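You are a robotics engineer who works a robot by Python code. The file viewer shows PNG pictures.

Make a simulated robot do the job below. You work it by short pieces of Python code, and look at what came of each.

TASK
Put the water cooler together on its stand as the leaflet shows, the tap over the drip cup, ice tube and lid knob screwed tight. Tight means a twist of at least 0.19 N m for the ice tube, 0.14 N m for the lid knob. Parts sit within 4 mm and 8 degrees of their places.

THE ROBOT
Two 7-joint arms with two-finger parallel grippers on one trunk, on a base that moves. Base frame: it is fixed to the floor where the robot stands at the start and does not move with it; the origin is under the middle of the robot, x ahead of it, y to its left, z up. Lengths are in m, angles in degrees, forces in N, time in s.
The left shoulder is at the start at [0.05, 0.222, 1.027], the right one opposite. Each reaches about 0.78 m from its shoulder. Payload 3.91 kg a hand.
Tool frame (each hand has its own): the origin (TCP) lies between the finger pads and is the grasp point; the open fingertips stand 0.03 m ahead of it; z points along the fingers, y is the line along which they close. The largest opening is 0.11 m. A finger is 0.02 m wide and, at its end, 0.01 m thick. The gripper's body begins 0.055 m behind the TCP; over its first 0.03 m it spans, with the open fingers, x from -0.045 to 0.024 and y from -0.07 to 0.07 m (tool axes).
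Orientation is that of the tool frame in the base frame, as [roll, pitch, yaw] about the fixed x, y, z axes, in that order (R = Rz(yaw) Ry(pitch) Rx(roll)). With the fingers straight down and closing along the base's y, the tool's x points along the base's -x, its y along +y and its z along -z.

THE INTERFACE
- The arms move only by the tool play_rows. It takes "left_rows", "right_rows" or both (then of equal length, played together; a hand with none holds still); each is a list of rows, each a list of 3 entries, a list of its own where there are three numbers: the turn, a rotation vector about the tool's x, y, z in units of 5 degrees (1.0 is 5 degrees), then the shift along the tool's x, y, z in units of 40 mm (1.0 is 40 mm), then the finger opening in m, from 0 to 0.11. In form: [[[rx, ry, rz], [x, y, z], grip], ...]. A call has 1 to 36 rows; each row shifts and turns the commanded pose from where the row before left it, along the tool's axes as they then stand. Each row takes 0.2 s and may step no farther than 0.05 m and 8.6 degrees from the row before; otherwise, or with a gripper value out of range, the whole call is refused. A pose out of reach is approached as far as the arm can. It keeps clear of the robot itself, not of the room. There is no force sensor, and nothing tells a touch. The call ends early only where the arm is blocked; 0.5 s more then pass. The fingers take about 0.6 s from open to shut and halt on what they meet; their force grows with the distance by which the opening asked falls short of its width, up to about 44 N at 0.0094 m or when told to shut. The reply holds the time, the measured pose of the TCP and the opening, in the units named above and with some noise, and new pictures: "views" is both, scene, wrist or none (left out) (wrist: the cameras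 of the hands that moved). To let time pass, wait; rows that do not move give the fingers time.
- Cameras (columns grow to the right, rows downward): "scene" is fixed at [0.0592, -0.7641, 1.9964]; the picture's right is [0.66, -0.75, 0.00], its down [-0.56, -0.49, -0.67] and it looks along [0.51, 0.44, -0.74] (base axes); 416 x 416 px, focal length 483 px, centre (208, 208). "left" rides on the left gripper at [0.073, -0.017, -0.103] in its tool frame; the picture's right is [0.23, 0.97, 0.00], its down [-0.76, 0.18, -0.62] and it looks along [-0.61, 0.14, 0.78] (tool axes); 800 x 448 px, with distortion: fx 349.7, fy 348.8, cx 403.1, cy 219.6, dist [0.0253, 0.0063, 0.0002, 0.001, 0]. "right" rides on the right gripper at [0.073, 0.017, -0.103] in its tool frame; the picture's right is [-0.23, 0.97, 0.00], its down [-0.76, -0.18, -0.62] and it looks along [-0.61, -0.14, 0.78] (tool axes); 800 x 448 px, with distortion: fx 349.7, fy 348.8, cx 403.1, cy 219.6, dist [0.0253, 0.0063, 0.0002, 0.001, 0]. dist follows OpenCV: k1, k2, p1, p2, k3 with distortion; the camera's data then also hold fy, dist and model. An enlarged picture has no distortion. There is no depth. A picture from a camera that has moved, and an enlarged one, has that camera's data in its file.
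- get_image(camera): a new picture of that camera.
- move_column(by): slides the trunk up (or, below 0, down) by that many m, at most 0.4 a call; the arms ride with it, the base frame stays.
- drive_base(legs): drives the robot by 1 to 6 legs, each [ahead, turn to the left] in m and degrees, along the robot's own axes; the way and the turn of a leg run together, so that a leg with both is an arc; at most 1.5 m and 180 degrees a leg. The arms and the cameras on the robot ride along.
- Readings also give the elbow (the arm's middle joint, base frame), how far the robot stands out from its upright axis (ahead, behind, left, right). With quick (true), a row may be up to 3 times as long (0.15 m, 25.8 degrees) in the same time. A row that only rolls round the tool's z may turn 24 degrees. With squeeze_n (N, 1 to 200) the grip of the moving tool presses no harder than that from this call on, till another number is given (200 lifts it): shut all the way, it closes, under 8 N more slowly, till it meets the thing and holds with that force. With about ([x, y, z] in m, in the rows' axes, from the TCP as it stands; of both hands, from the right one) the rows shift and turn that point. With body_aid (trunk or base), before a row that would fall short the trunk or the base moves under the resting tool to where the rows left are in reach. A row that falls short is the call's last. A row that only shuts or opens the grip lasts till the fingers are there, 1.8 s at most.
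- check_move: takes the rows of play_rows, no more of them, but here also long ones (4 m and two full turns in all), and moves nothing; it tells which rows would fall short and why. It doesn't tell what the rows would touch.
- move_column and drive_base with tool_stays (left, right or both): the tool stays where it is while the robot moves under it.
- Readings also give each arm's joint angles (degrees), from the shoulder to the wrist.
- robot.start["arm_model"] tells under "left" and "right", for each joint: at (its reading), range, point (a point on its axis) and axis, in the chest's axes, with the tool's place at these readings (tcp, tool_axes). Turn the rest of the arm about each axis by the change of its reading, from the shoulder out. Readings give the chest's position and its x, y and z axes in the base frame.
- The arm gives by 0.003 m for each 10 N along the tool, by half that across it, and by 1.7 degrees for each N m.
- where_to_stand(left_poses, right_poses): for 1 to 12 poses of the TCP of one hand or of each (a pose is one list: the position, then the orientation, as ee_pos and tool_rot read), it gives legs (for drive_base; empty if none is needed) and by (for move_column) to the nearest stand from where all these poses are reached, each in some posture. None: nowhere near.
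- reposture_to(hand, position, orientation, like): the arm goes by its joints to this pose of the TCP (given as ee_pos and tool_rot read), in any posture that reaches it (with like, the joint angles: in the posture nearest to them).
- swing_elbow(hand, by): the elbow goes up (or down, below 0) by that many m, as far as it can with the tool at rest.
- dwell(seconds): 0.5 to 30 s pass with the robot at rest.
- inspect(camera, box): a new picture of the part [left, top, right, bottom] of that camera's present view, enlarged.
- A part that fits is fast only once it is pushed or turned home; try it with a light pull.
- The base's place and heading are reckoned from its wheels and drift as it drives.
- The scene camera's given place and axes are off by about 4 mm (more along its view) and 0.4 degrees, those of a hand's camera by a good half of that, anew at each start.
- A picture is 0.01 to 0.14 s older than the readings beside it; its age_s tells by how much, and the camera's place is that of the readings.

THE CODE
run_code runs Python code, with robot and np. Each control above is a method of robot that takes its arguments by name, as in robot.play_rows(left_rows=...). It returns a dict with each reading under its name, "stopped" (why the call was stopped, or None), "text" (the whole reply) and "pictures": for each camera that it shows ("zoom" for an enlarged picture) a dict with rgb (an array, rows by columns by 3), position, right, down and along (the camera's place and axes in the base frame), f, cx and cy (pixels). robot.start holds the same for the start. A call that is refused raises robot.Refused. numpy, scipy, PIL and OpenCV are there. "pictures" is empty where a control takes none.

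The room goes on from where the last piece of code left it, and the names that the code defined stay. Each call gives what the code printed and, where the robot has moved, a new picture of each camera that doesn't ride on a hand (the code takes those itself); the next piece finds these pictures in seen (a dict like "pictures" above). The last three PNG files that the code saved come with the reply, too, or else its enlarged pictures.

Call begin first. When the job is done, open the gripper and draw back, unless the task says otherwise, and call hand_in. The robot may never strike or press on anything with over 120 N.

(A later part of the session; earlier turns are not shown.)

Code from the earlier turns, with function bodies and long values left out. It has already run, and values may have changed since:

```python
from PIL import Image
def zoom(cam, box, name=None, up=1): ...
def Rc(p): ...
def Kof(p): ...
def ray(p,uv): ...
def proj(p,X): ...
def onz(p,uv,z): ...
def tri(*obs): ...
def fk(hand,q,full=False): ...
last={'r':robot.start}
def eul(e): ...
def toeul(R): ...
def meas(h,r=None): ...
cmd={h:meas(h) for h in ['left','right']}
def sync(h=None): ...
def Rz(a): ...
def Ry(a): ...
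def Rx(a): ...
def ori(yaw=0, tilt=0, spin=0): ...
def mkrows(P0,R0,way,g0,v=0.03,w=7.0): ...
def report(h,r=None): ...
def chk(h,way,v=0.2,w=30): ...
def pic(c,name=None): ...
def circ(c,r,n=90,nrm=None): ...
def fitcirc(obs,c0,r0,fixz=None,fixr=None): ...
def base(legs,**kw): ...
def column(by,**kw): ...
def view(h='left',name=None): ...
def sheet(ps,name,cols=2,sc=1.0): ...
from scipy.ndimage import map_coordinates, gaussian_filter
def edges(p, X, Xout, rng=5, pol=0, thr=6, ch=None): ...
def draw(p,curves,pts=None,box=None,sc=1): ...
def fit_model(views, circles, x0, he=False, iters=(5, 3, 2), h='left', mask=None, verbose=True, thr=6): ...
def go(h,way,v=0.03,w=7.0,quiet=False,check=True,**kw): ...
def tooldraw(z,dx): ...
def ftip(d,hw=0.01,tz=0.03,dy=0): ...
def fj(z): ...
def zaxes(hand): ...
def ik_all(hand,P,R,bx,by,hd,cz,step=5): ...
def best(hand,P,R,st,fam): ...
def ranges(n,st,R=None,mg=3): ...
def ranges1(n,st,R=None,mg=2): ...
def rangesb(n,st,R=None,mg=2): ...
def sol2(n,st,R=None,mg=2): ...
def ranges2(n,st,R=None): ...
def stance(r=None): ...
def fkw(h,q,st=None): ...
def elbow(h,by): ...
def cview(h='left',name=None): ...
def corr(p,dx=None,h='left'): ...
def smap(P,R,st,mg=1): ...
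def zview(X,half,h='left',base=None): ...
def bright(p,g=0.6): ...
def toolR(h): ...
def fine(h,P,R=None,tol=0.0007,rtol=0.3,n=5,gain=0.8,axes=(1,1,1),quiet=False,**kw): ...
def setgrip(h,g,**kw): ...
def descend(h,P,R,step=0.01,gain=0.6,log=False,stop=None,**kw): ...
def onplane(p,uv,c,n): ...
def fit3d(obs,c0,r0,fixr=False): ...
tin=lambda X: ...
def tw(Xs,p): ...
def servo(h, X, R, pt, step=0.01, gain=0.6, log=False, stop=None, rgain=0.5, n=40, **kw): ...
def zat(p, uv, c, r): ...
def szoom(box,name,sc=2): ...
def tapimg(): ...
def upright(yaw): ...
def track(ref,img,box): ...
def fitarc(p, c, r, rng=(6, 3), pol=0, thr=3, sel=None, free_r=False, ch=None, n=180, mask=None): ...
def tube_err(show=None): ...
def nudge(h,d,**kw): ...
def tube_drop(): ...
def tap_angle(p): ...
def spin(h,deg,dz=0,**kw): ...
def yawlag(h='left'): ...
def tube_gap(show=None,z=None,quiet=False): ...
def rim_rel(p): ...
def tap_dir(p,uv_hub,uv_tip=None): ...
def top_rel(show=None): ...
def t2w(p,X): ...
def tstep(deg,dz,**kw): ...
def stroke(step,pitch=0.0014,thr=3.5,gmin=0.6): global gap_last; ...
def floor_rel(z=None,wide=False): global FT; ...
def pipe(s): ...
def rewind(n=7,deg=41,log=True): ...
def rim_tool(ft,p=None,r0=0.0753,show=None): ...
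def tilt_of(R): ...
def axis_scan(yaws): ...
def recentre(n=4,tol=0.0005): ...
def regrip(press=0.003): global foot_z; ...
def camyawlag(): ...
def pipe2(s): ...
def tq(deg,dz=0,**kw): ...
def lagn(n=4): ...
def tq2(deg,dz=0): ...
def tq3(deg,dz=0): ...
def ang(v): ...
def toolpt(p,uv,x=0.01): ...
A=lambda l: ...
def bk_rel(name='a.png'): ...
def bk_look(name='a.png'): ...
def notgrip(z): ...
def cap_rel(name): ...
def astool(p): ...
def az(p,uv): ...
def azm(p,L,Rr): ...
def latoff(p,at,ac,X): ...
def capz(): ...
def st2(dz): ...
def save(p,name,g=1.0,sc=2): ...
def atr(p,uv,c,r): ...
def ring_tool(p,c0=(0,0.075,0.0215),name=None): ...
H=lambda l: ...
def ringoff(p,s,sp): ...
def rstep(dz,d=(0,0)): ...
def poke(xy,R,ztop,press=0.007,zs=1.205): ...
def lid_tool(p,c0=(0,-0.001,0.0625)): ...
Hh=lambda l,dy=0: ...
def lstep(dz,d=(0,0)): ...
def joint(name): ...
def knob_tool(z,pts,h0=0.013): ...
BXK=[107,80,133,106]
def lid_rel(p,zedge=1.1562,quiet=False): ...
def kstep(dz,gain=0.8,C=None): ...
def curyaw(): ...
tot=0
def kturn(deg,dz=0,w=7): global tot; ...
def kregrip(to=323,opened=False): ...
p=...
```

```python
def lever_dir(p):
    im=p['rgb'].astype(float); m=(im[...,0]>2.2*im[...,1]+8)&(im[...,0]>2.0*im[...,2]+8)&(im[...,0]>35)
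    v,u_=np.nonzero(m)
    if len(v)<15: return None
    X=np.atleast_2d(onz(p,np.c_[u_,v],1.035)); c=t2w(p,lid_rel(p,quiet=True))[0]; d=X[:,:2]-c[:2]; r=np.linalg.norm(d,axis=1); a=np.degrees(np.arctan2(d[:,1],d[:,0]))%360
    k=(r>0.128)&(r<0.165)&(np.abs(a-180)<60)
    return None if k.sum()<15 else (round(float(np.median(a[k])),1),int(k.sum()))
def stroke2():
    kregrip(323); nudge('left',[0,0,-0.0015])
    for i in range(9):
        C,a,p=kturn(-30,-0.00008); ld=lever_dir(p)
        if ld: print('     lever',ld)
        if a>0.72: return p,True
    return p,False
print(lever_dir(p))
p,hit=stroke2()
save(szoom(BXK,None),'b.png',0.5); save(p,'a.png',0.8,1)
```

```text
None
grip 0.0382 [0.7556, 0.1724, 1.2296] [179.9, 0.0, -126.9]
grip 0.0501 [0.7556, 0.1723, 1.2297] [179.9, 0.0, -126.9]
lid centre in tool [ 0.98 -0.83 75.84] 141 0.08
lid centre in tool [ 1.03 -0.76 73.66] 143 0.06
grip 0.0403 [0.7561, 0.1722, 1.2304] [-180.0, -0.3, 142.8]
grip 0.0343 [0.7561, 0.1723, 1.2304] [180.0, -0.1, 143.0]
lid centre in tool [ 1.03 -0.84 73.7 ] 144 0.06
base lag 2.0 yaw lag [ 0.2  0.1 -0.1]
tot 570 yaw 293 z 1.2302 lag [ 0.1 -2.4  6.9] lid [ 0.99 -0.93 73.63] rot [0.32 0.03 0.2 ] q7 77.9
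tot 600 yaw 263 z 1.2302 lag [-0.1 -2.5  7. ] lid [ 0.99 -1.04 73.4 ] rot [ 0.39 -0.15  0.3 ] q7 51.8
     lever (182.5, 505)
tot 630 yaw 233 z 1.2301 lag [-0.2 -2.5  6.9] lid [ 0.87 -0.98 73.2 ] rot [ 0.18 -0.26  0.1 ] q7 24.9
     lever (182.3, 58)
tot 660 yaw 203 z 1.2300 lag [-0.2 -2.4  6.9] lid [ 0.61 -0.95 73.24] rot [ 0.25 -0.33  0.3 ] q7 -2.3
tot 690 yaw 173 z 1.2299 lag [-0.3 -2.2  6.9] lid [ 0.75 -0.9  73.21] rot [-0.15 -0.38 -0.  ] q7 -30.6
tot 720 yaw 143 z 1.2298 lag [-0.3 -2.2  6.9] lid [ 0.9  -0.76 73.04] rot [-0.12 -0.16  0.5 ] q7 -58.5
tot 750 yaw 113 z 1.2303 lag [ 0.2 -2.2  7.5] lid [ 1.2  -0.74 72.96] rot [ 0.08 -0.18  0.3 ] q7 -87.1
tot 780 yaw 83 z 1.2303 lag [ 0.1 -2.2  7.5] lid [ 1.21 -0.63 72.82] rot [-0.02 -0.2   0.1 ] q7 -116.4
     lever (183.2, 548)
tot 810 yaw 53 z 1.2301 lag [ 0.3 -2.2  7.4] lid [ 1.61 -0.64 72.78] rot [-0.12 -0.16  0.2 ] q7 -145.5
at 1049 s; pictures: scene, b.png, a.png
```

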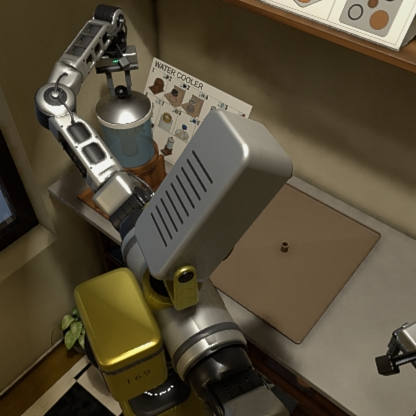

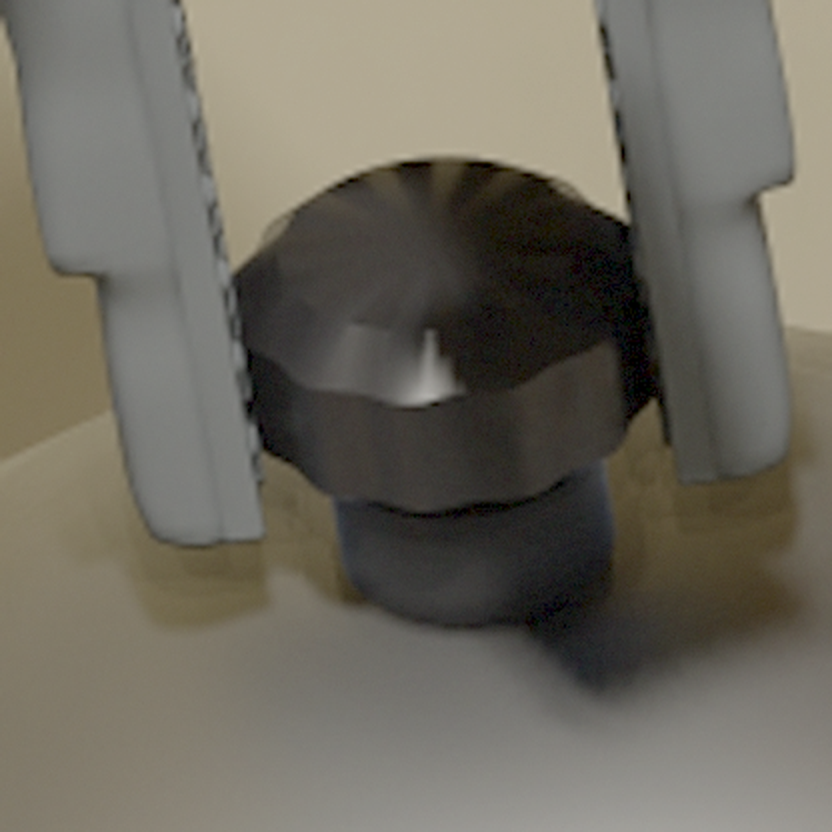

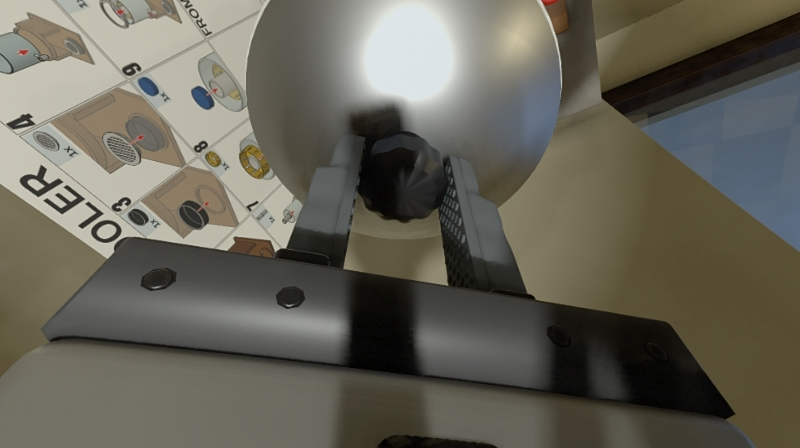

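```python
HG=0.0715
def kregrip(to=323,opened=False,rel=0.005):
    if not opened:
        nudge('left',[0,0,rel]); setgrip('left',0.038); setgrip('left',0.05)
    y0=curyaw(); P=cmd['left'][0].copy()
    go('left',[(P,ori(y0+(to-y0)*k/4)) for k in (1,2,3,4)],quiet=True,check=False,w=8)
    for i in range(2):
        p=cview('left'); C=lid_rel(p)
        d=cmd['left'][1]@np.r_[(C[:2]-[0.0008,-0.0009])*0.9,0]; dz=np.clip(HG-C[2],-0.003,0.003)
        if i==1 and np.linalg.norm(d)<0.0006: break
        nudge('left',[d[0],d[1],dz if i==0 else 0])
    setgrip('left',0.04); setgrip('left',0.025)
    p=cview('left'); C=lid_rel(p); b=(p['P']-cmd['left'][0])[2]
    nudge('left',[0,0,-0.0035]); print('base lag %.1f'%(b*1000),'yaw lag',np.round(yawlag(),2))
p,hit=stroke2()
save(szoom(BXK,None),'b.png',0.5); save(p,'a.png',0.8,1)
```

```text
grip 0.0383 [0.7554, 0.1742, 1.2306] [-179.9, 0.0, -126.9]
grip 0.0501 [0.7555, 0.1742, 1.2306] [-179.9, 0.0, -126.9]
lid centre in tool [ 2.26 -0.84 73.49] 139 0.06
lid centre in tool [ 1.28 -0.96 71.33] 140 0.05
grip 0.0404 [0.7555, 0.1748, 1.228] [179.8, 0.0, 142.9]
grip 0.0345 [0.7557, 0.1748, 1.2279] [179.8, 0.1, 142.9]
lid centre in tool [ 0.82 -1.15 71.42] 145 0.06
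base lag 2.2 yaw lag [ 0.22 -0.04 -0.1 ]
tot 840 yaw 293 z 1.2278 lag [ 0.8 -0.8  7.2] lid [ 0.82 -1.22 71.35] rot [ 0.12 -0.28  0.1 ] q7 78.3
tot 870 yaw 263 z 1.2277 lag [ 0.8 -0.9  7.2] lid [ 0.6  -1.3  71.02] rot [ 0.17 -0.22  0.1 ] q7 52.0
     lever (182.6, 490)
tot 900 yaw 233 z 1.2276 lag [ 0.9 -0.8  7.1] lid [ 0.46 -1.26 70.9 ] rot [ 0.12 -0.34  0.1 ] q7 25.1
     lever (182.2, 30)
tot 930 yaw 203 z 1.2275 lag [ 1.  -1.1  7.1] lid [ 0.44 -1.02 70.89] rot [ 0.12 -0.28  0.1 ] q7 -2.2
tot 960 yaw 173 z 1.2274 lag [ 1.  -1.1  7.1] lid [ 0.48 -0.83 70.81] rot [ 0.06 -0.31  0.2 ] q7 -30.1
tot 990 yaw 143 z 1.2273 lag [ 0.7 -1.2  7.1] lid [ 0.54 -0.53 70.63] rot [ 0.06 -0.42  0.3 ] q7 -58.3
tot 1020 yaw 113 z 1.2272 lag [ 0.6 -1.2  7.1] lid [ 0.71 -0.46 70.47] rot [-0.12 -0.49  0.  ] q7 -87.3
tot 1050 yaw 83 z 1.2268 lag [ 0.2 -2.1  6.7] lid [ 1.04 -0.32 70.37] rot [-0.06 -0.5   0.1 ] q7 -116.0
     lever (183.5, 542)
tot 1080 yaw 53 z 1.2267 lag [ 0.1 -2.1  6.7] lid [ 2.01 -0.4  70.18] rot [ 0.  -0.5  0.6] q7 -144.9
at 1080 s; pictures: scene, b.png, a.png
```

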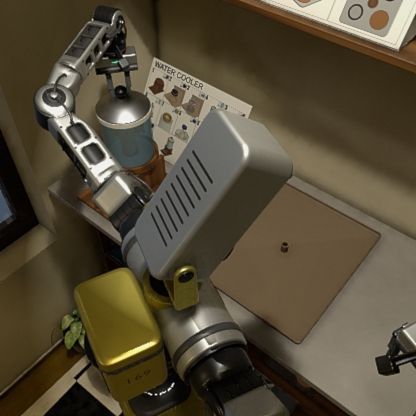

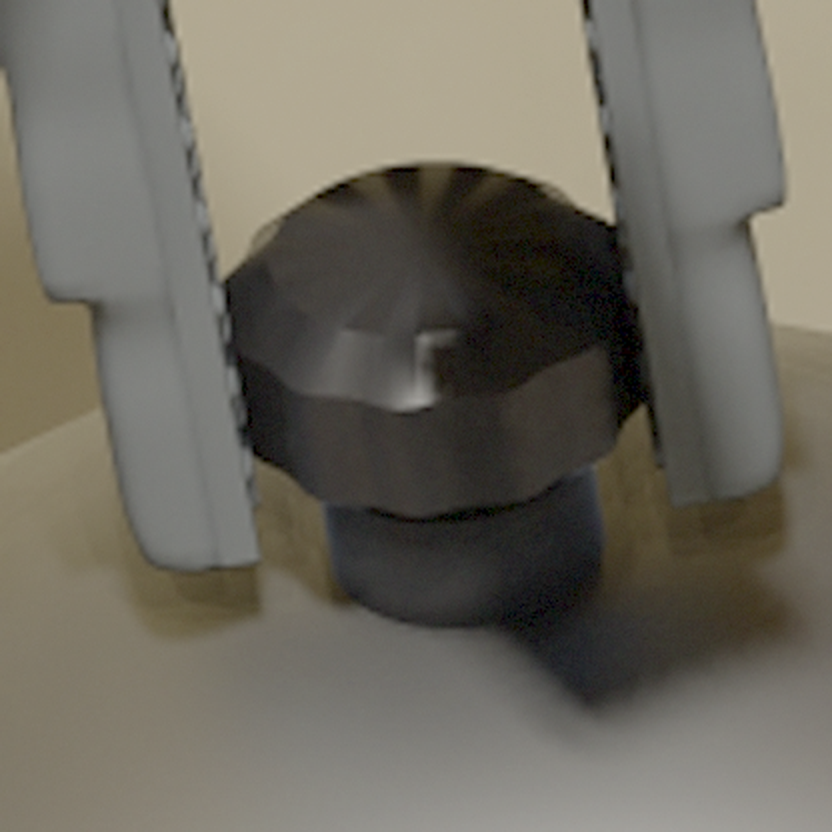

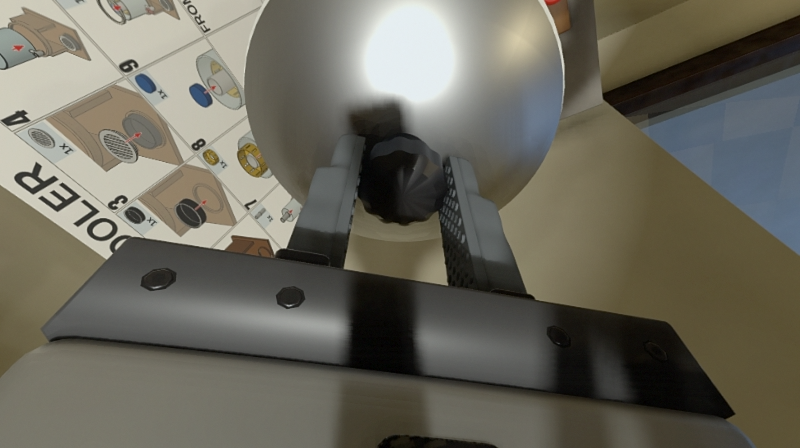

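```python
HG=0.071
kregrip(293); nudge('left',[0,0,-0.004])
def kfine(deg):
    C,a,p=kturn(deg,0,w=6); b,_=camyawlag(); ld=lever_dir(p); print('      cam lag %.2f'%b,'lever',ld); return a,b,p
for i in range(12):
    a,b,p=kfine(-5 if i else -1)
    if (a+b)/2>0.75: break
save(szoom(BXK,None),'b.png',0.5); save(p,'a.png',0.8,1)
```

```text
grip 0.0382 [0.755, 0.1739, 1.2271] [-179.9, 0.4, -126.8]
grip 0.0502 [0.7557, 0.1743, 1.2272] [-179.9, -0.4, -126.9]
lid centre in tool [ 1.53 -0.54 71.25] 130 0.05
lid centre in tool [ 1.55 -0.53 71.18] 130 0.05
grip 0.0402 [0.7557, 0.1749, 1.2277] [179.8, 0.1, 112.9]
grip 0.034 [0.7557, 0.1744, 1.2275] [179.9, 0.1, 112.9]
lid centre in tool [ 0.27 -0.94 71.02] 132 0.04
base lag 2.8 yaw lag [ 0.21 -0.24 -0.1 ]
tot 1081 yaw 292 z 1.2272 lag [-0.3 -1.6 10. ] lid [ 0.3  -1.42 70.96] rot [ 0.28 -0.42  0.9 ] q7 78.2
      cam lag 0.75 lever None
at 1094 s; pictures: scene, b.png, a.png
```

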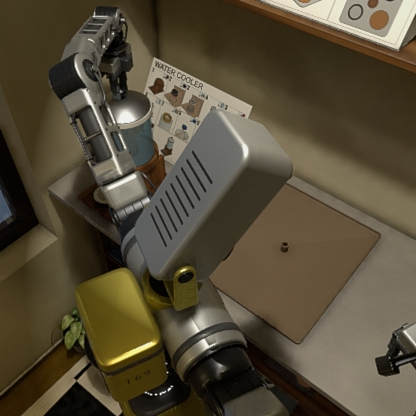

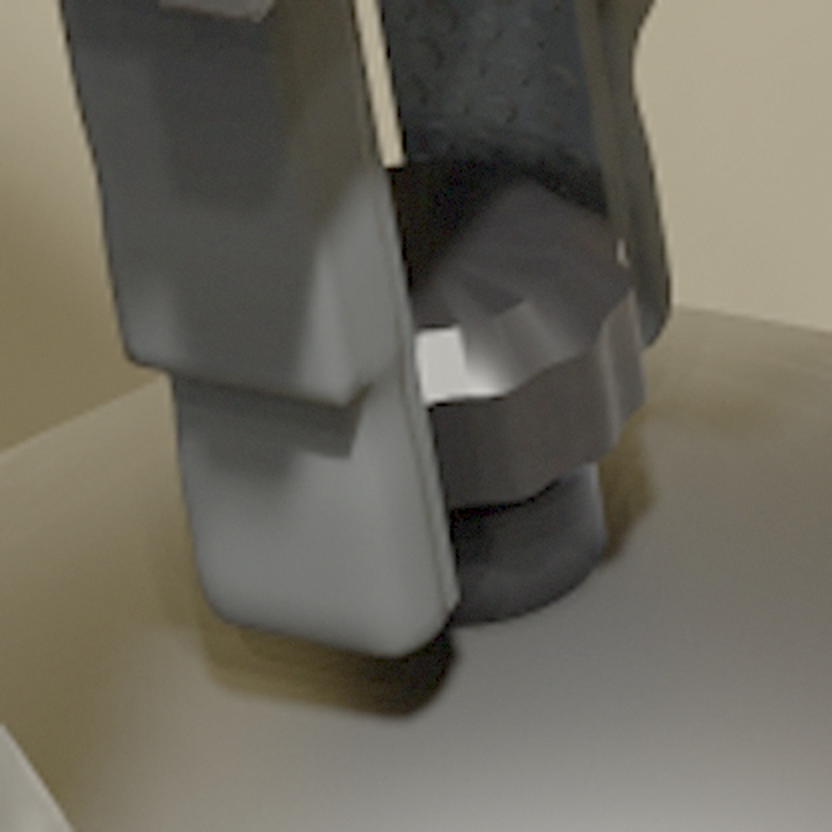

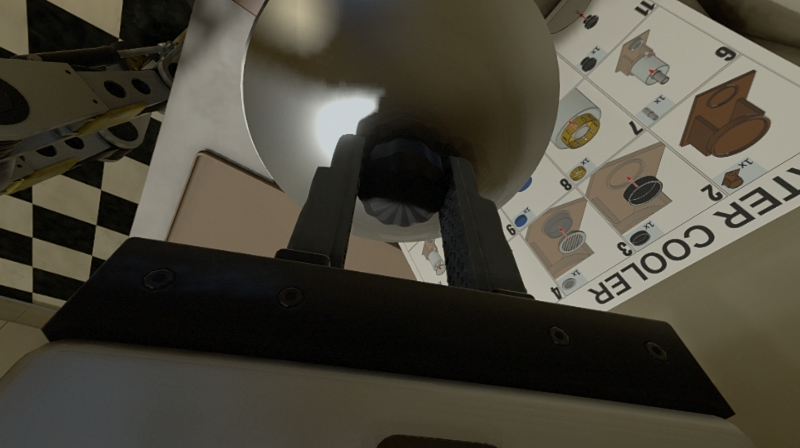

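```python
for i in range(8):
    a,b,p=kfine(-0.5)
    if (a+b)/2>1.25: break
Image.new('RGB',(8,8)).save('a.png')
```

```text
tot 1082 yaw 291 z 1.2272 lag [-0.3 -1.6 10. ] lid [ 0.26 -1.43 70.95] rot [ 0.19 -0.46  0.8 ] q7 77.9
      cam lag 0.79 lever None
tot 1082 yaw 291 z 1.2272 lag [-0.3 -1.6 10. ] lid [ 0.25 -1.44 70.96] rot [ 0.27 -0.43  0.5 ] q7 77.2
      cam lag 0.51 lever None
tot 1082 yaw 290 z 1.2272 lag [-0.3 -1.6 10. ] lid [ 0.24 -1.44 70.94] rot [ 0.18 -0.47  0.5 ] q7 76.8
      cam lag 0.53 lever None
tot 1083 yaw 290 z 1.2272 lag [-0.3 -1.6 10. ] lid [ 0.23 -1.44 70.93] rot [ 0.21 -0.56  0.5 ] q7 76.4
      cam lag 0.40 lever None
tot 1084 yaw 289 z 1.2272 lag [-0.3 -1.7 10. ] lid [ 0.17 -1.44 70.93] rot [ 0.08 -0.5   0.6 ] q7 75.9
      cam lag 0.55 lever None
tot 1084 yaw 289 z 1.2271 lag [-0.2 -1.6  9.9] lid [ 0.16 -1.44 70.92] rot [ 0.16 -0.47  0.5 ] q7 75.5
      cam lag 0.73 lever None
tot 1084 yaw 288 z 1.2271 lag [-0.2 -1.6  9.9] lid [ 0.11 -1.46 70.92] rot [ 0.26 -0.44  0.9 ] q7 75.4
      cam lag 1.13 lever None
tot 1085 yaw 288 z 1.2271 lag [-0.3 -1.6  9.9] lid [-0.07 -1.63 70.91] rot [ 0.29 -0.54  1.1 ] q7 75.1
      cam lag 1.12 lever None
at 1101 s; pictures: scene, a.png
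```

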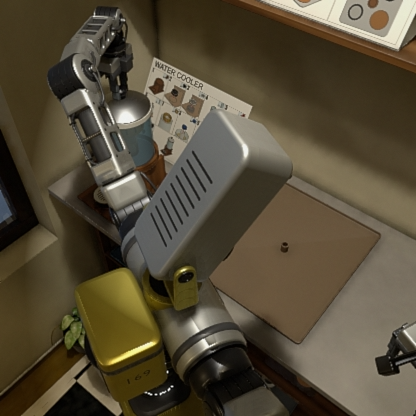

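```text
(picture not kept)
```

```python
for i in range(8):
    a,b,p=kfine(-0.5)
    if (a+b)/2>1.4: break
save(szoom(BXK,None),'b.png',0.5); save(p,'a.png',0.8,1)
```

```text
tot 1086 yaw 287 z 1.2271 lag [-0.3 -1.5  9.9] lid [-0.18 -1.86 70.83] rot [ 0.41 -0.6   1.2 ] q7 74.7
      cam lag 1.08 lever None
tot 1086 yaw 287 z 1.2270 lag [-0.2 -1.6  9.8] lid [-0.31 -1.88 70.77] rot [ 0.56 -0.77  1.1 ] q7 74.4
      cam lag 1.12 lever None
tot 1086 yaw 286 z 1.2270 lag [-0.1 -1.5  9.8] lid [-0.13 -1.78 70.76] rot [ 0.4  -0.61  1.2 ] q7 73.9
      cam lag 1.10 lever None
tot 1087 yaw 286 z 1.2269 lag [-0.2 -1.5  9.7] lid [-0.27 -2.   70.72] rot [ 0.45 -0.81  1.2 ] q7 73.6
      cam lag 1.23 lever None
tot 1088 yaw 285 z 1.2269 lag [-0.2 -1.4  9.7] lid [ 0.01 -1.92 70.73] rot [ 0.32 -0.74  1.4 ] q7 73.2
      cam lag 1.37 lever None
tot 1088 yaw 285 z 1.2269 lag [-0.1 -1.3  9.7] lid [-0.38 -1.86 70.64] rot [ 0.41 -0.72  1.1 ] q7 72.6
      cam lag 1.13 lever None
tot 1088 yaw 284 z 1.2261 lag [-0.1 -1.6  8.9] lid [-0.19 -1.81 70.63] rot [ 0.28 -0.65  1.1 ] q7 72.0
      cam lag 1.02 lever None
tot 1089 yaw 284 z 1.2261 lag [ 0.1 -2.   8.9] lid [-0.79 -1.85 70.55] rot [ 0.81 -0.72  1.1 ] q7 71.8
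      cam lag 1.15 lever None
at 1109 s; pictures: scene, b.png, a.png
```

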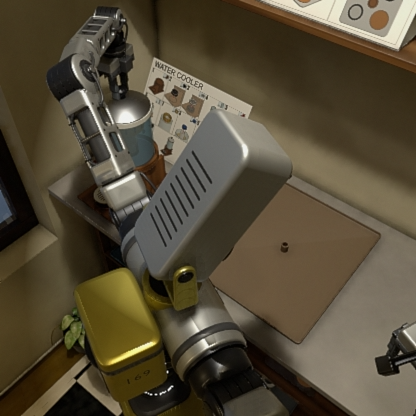

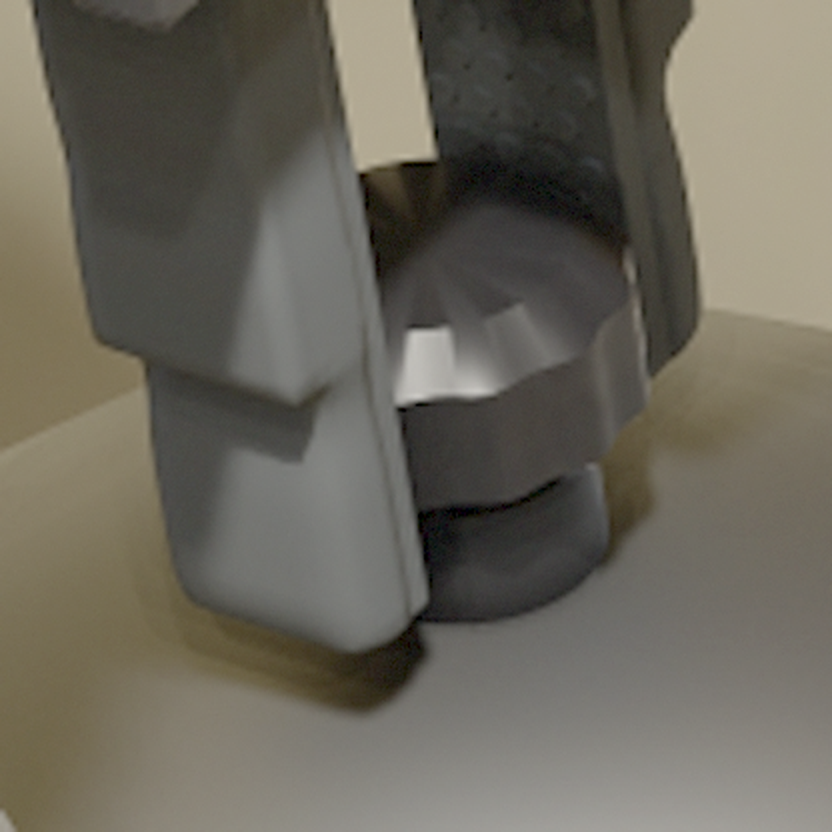

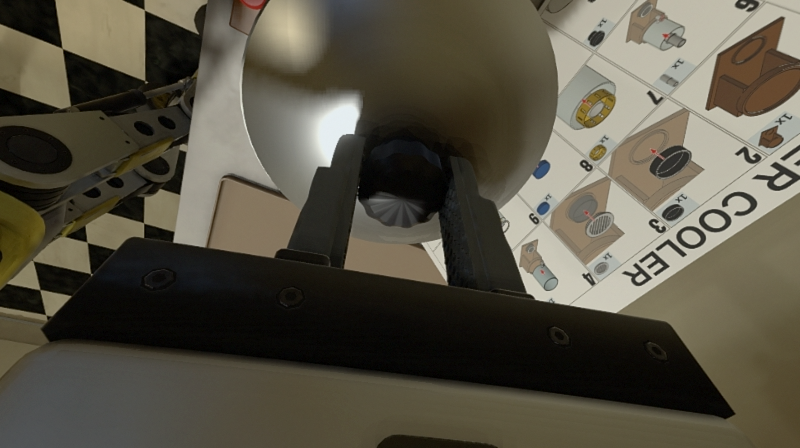

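```python
spin('left',0.9); print(lagn(1))
nudge('left',[0,0,0.004]); nudge('left',[0,0,0.0025]); print(lagn(1)); report('left')
setgrip('left',0.038); setgrip('left',0.055)
P,R=cmd['left']; go('left',[(P+[0,0,0.04],R)],v=0.01)
go('left',[([0.70,0.135,1.255],ori(270,-10,0)),([0.675,0.14,1.24],ori(270,-20,0))],v=0.02,w=6)
p=cview('left'); save(p,'a.png',0.8)
z=corr(zoom('left',[275,10,455,190]),h='left'); save(z,'b.png',0.8)
```

```text
(array([0.4]), 0.4)
(array([0.3]), 0.3)
left pos [0.7553 0.1752 1.2263] rot [179.5, -0.3, 105.2] dP(mm) [ 0.3 -1.8  2.6] dR [ 0.42 -0.4   0.3 ] w 0.034 q [10.8, 136.7, -54.8, 66.4, -33.2, 82.5, 71.8] elb [0.5218, 0.0031, 1.4334] chest [0.3319, -0.3924, 1.2308] t 1110.9
grip 0.0382 [0.7565, 0.1745, 1.2269] [179.9, -0.2, 105.2]
grip 0.055 [0.7565, 0.1745, 1.2269] [180.0, -0.2, 105.2]
left pos [0.7566 0.1745 1.266 ] rot [179.9, -0.1, 105.1] dP(mm) [ 1.6 -2.5  2.3] dR [ 0.12 -0.07  0.2 ] w 0.055 q [8.2, 137.4, -51.6, 59.0, -32.0, 90.0, 69.9] elb [0.5285, -0.0034, 1.4399] chest [0.3345, -0.3909, 1.2312] t 1113.5
left pos [0.6751 0.1392 1.2429] rot [-180.0, -20.3, 89.9] dP(mm) [ 0.1 -0.8  2.9] dR [ 0.3 -0.  -0.1] w 0.055 q [40.3, 147.0, -50.6, 102.4, -70.0, 84.2, 82.5] elb [0.395, 0.011, 1.4249] chest [0.3325, -0.391, 1.2299] t 1115.1
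at 1116 s; pictures: scene, a.png, b.png
```

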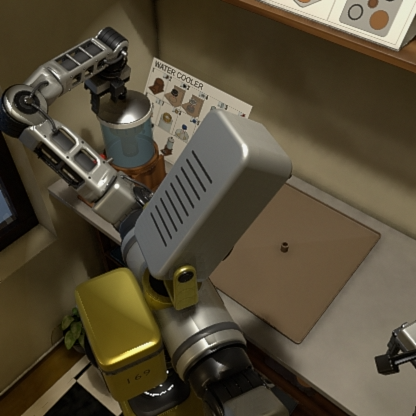

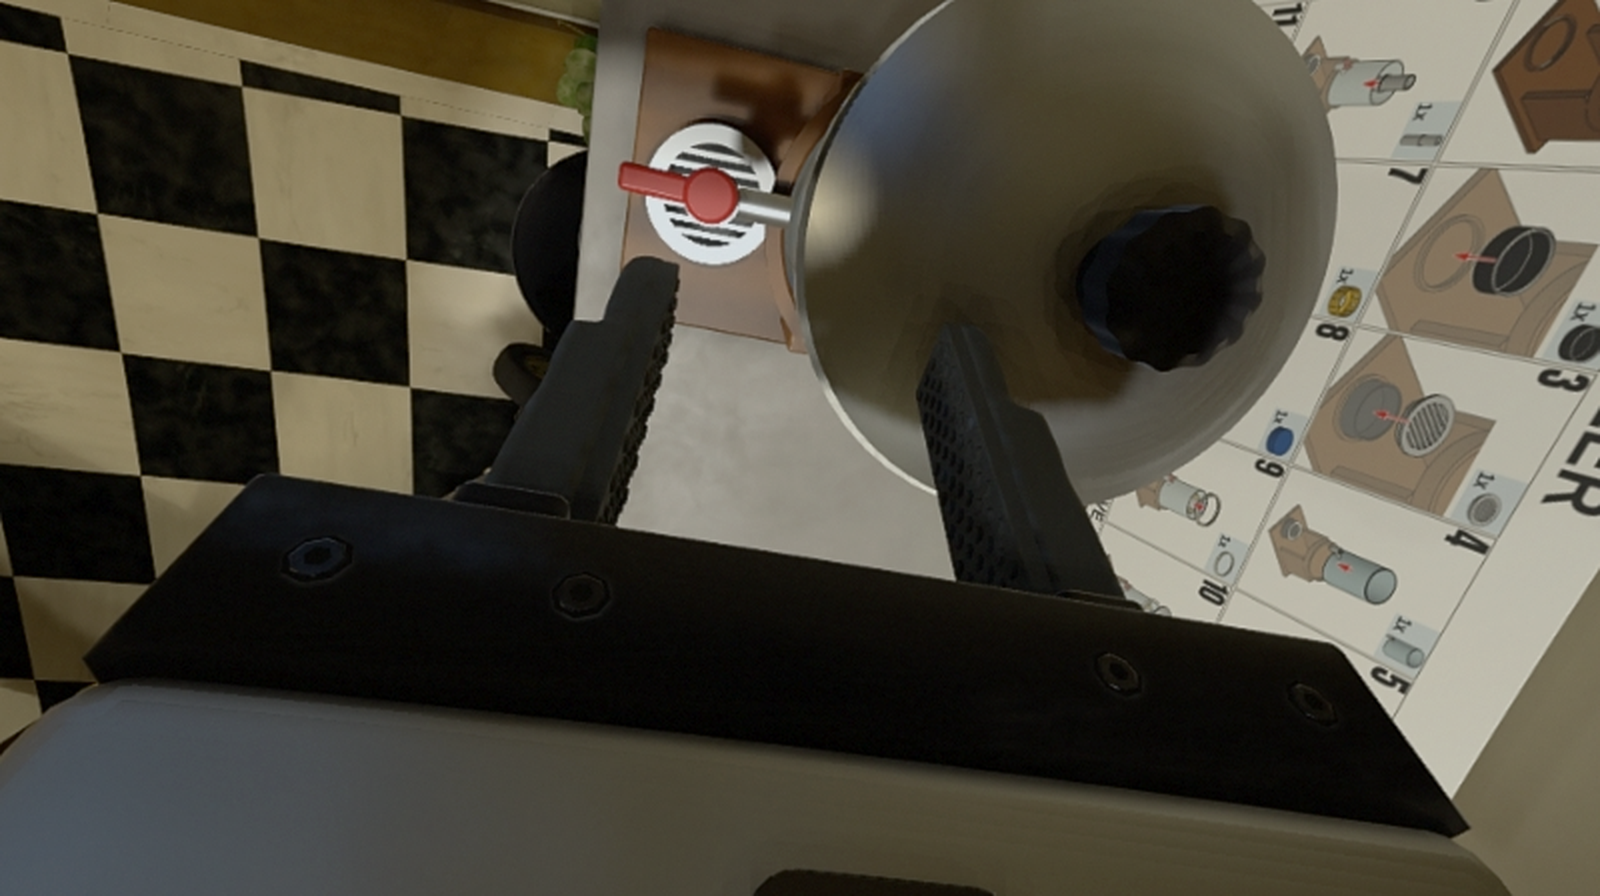

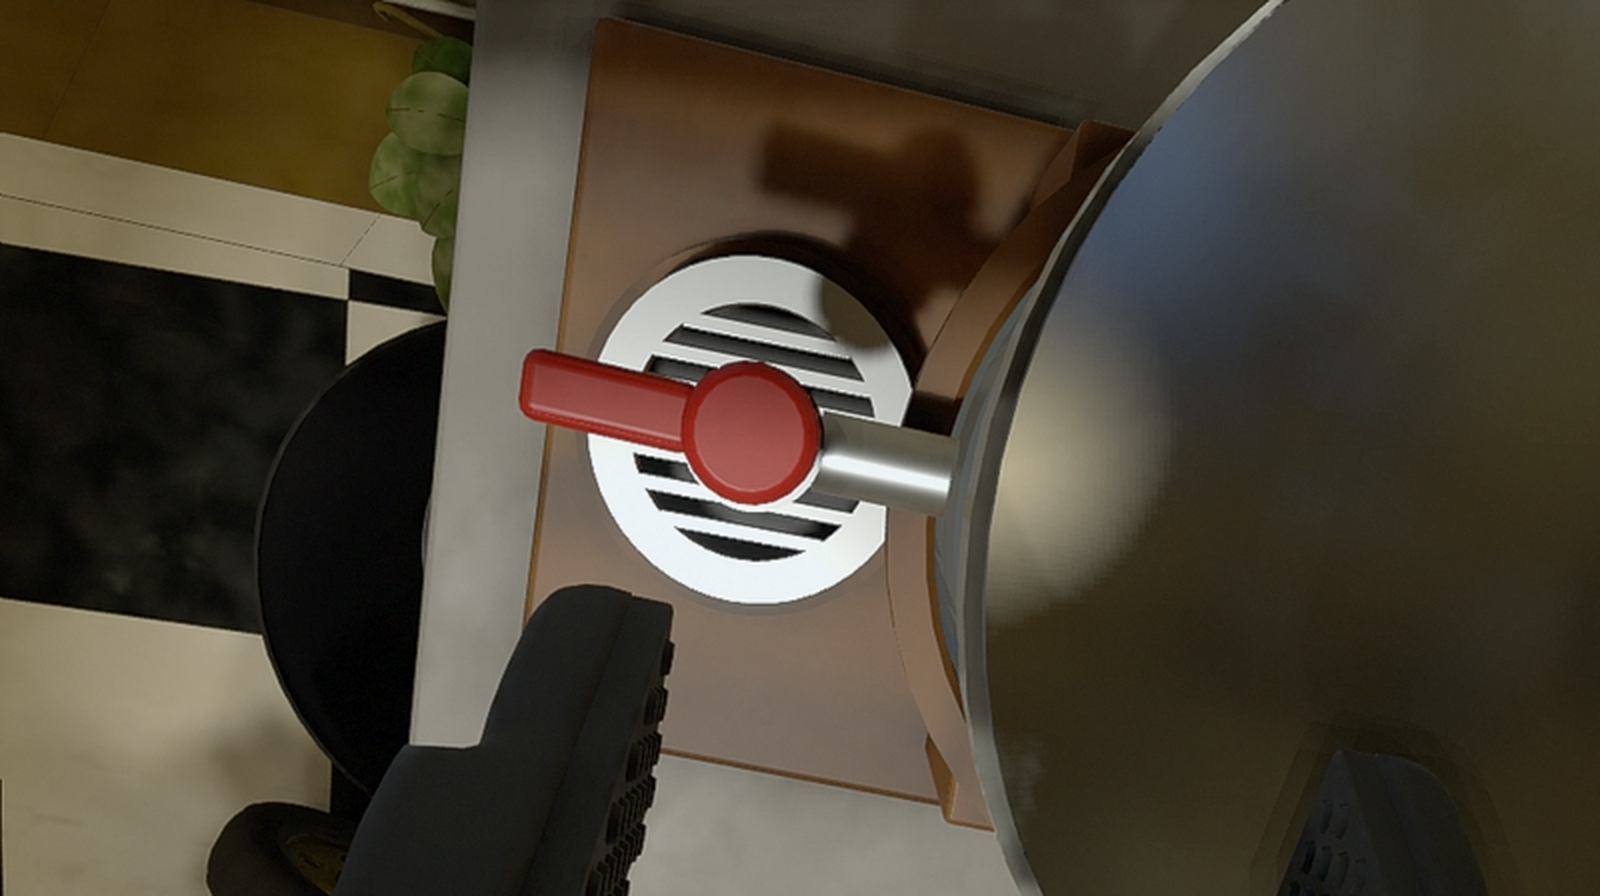

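```python
hub=onz(z,A([751,433]),1.0375); tip=onz(z,A([525,384]),1.0375)
g,rg,uv3,e=fitarc(z,[0.636,0.170,0.889],0.0416,(12,4),0,8,free_r=True)
lc=fitcirc([(p,A([[806,250],[860,100],[945,3],[1337,190],[1260,3],[1290,370],[1200,455],[850,405],[920,480]]))],[0.756,0.173,1.156],0.079,fixz=1.1562); c=lc[0][:3]
print('lid',lc,'hub',hub,'grate',g,rg); print('tap dir',ang(hub-c),'cup dir',ang(g-c),'lever',ang(tip-hub))
for a_,b_,n_ in (([668,752],[935,802],'side'),([610,19],[1070,128],'side2'),([597,30],[526,615],'front')):
    a1,a2=onz(z,A([a_,b_]),0.862); print(n_,ang(a1-a2))
a1,a2=onz(z,A([[666,340],[863,380]]),0.889); print('bar',ang(a1-a2))
go('left',[([0.69,0.10,1.255],ori(250,0,0)),([0.76,-0.04,1.22],ori(200)),([0.80,-0.12,1.12],ori(180))],v=0.03,w=6)
r=base([[0,-14]])
s=szoom([65,80,200,215],'a.png',2)
s2=szoom([90,80,170,160],'b.png',2); s3=szoom([85,120,170,205],'c.png',2)
```

```text
lid (array([0.7578, 0.1749, 1.1562, 0.0799]), np.float64(0.0009962494381943485)) hub [0.6429 0.1712 1.0375] grate [0.6362 0.1703 0.889 ] 0.04174112408860338
tap dir 181.81752500493786 cup dir 182.1485411169324 lever 180.6665013662506
side 180.8337270220555
side2 181.17157604305584
front 90.70889736344134
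bar 181.7084582822594
left pos [ 0.8006 -0.1202  1.1225] rot [180.0, -0.2, -0.1] dP(mm) [ 0.6 -0.2  2.5] dR [-0.  -0.2 -0.1] w 0.055 q [11.5, 105.8, -6.7, 112.9, -73.9, 88.6, 42.3] elb [0.5764, 0.0574, 1.3109] chest [0.3326, -0.3914, 1.2316] t 1119.8
None [0.3319, -0.39, -36.2] [0.3329, -0.3916, 1.2315] 1121.3 [0.419, 0.293, 0.575, 0.559]
at 1121 s; pictures: scene, a.png, b.png, c.png
```

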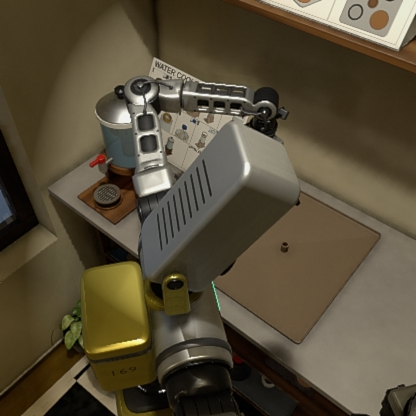

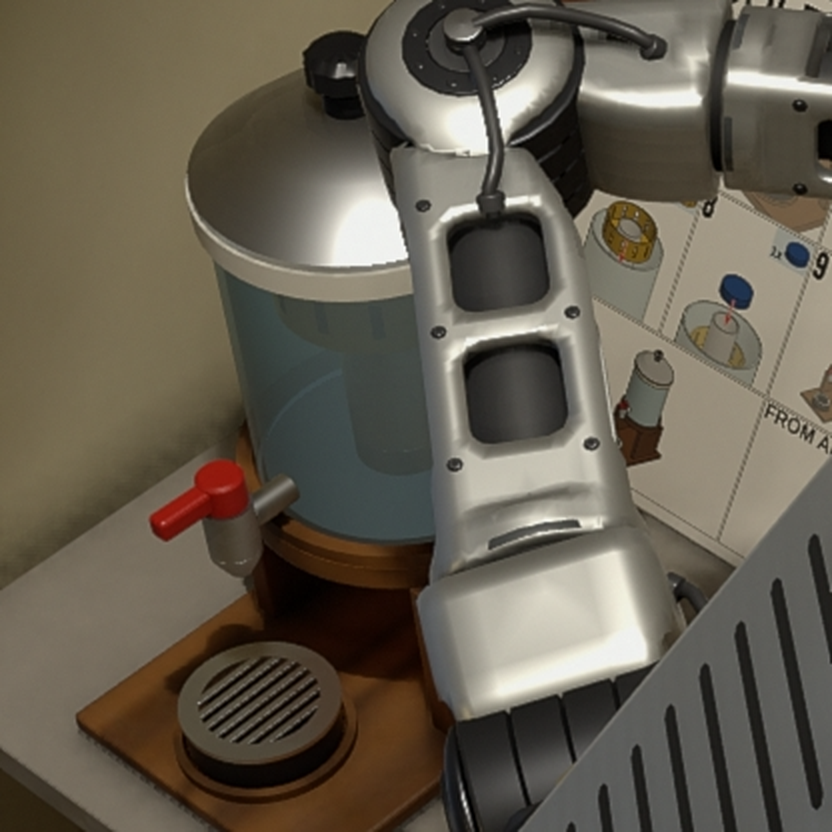

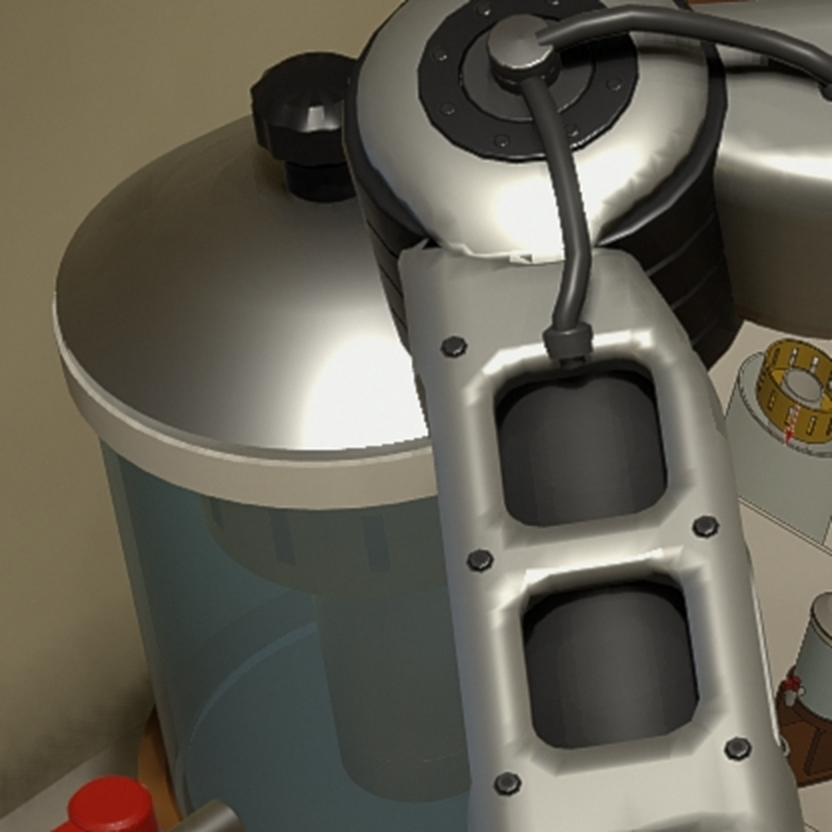

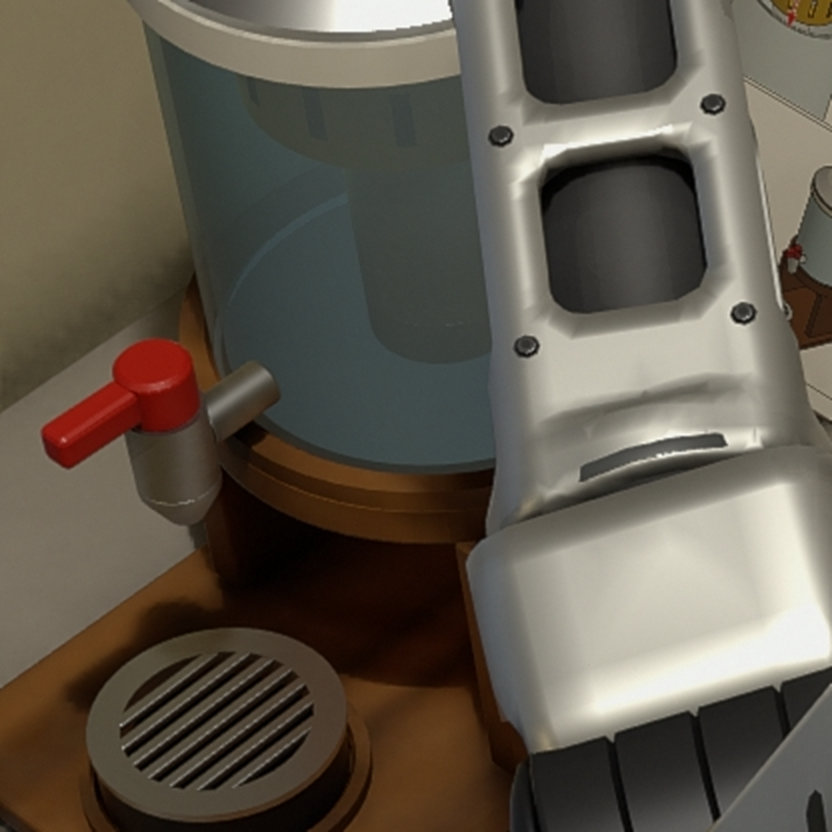

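```python
r=base([[0,-18]])
r=column(-0.06)
s=szoom([65,80,200,215],'a.png',2)
s2=szoom([88,80,168,160],'b.png',2); s3=szoom([85,115,175,205],'c.png',2)
```

```text
None [0.3329, -0.3942, -53.1] [0.3328, -0.3916, 1.2315] 1123.0 [0.418, 0.293, 0.575, 0.559]
None [0.3315, -0.3925, 1.1725] [-0.414, 0.069] 1124.2
at 1124 s; pictures: scene, a.png, b.png, c.png
```

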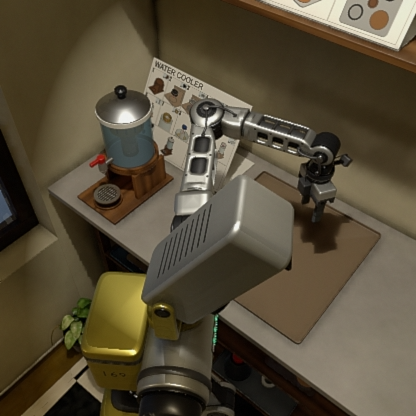

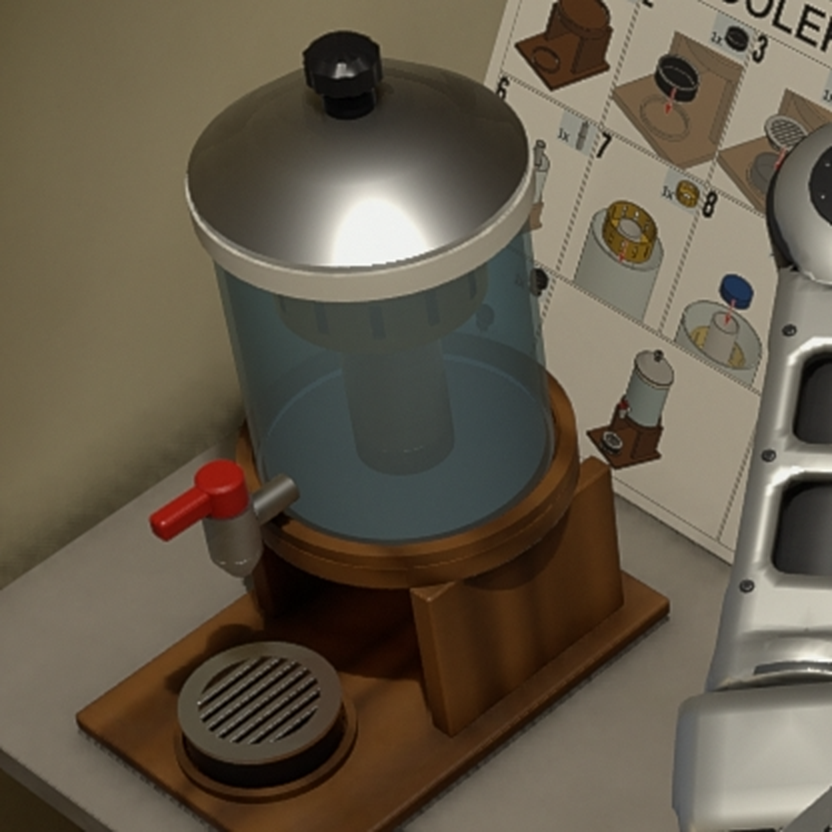

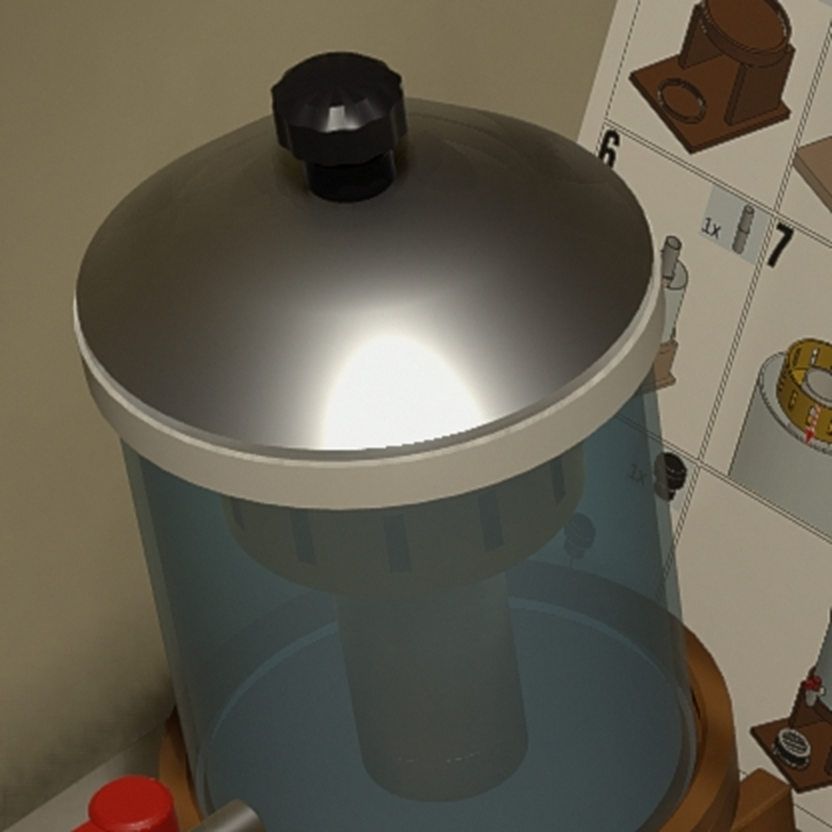

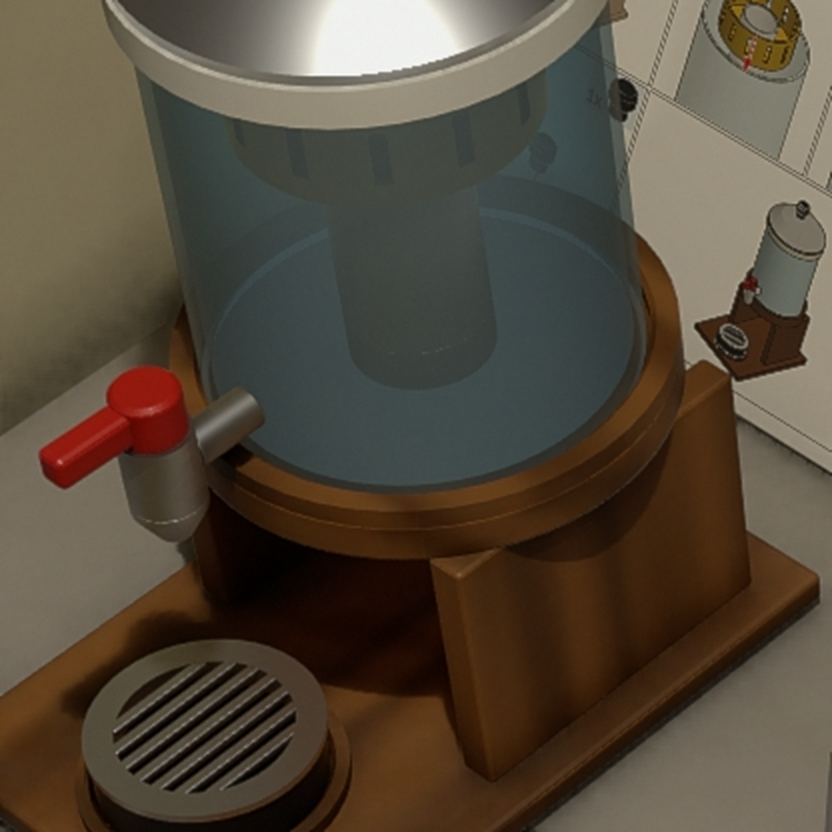

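```python
sA=szoom([88,80,168,160],None); sB=szoom([95,120,175,200],None)
def sil(p,c,r,zs,rng=7,thr=2):
    # azimuth of the left and right outline of an upright cylinder, from the strongest edge near the model
    o=p['position']; D=np.linalg.norm((np.array(c[:2])-o[:2])); a0=np.arctan2(c[1]-o[1],c[0]-o[0]); out=[]
    g=gaussian_filter(p['rgb'].astype(float).mean(2),0.6)
    for sg in (1,-1):
        az_=[]
        for z_ in zs:
            da=np.linspace(-rng,rng,57)*1e-3/D*0.5; a=a0+sg*np.arcsin(r/D)+da; L=np.sqrt(D*D-r*r)
            X=np.c_[o[0]+L*np.cos(a),o[1]+L*np.sin(a),np.full(len(a),z_)]; uv=proj(p,X)
            pr=map_coordinates(g,[uv[:,1],uv[:,0]],order=1); e=np.abs(pr[6:]-pr[:-6]); k=np.argmax(e); az_.append((a[3:-3][k]-a0)*D*1000)
        out.append(np.round(az_,1))
    return out
c0=onz(sA,A([365,280]),1.156); print(c0)
im=np.hstack([sA['rgb'],sB['rgb']]); Image.fromarray((255*(im/255.)**0.7).astype(np.uint8)).resize((1664,832),Image.LANCZOS).save('a.png')
joint('b.png')
```

```text
[0.7677 0.1799 1.156 ]
at 1124 s; pictures: a.png, b.png
```

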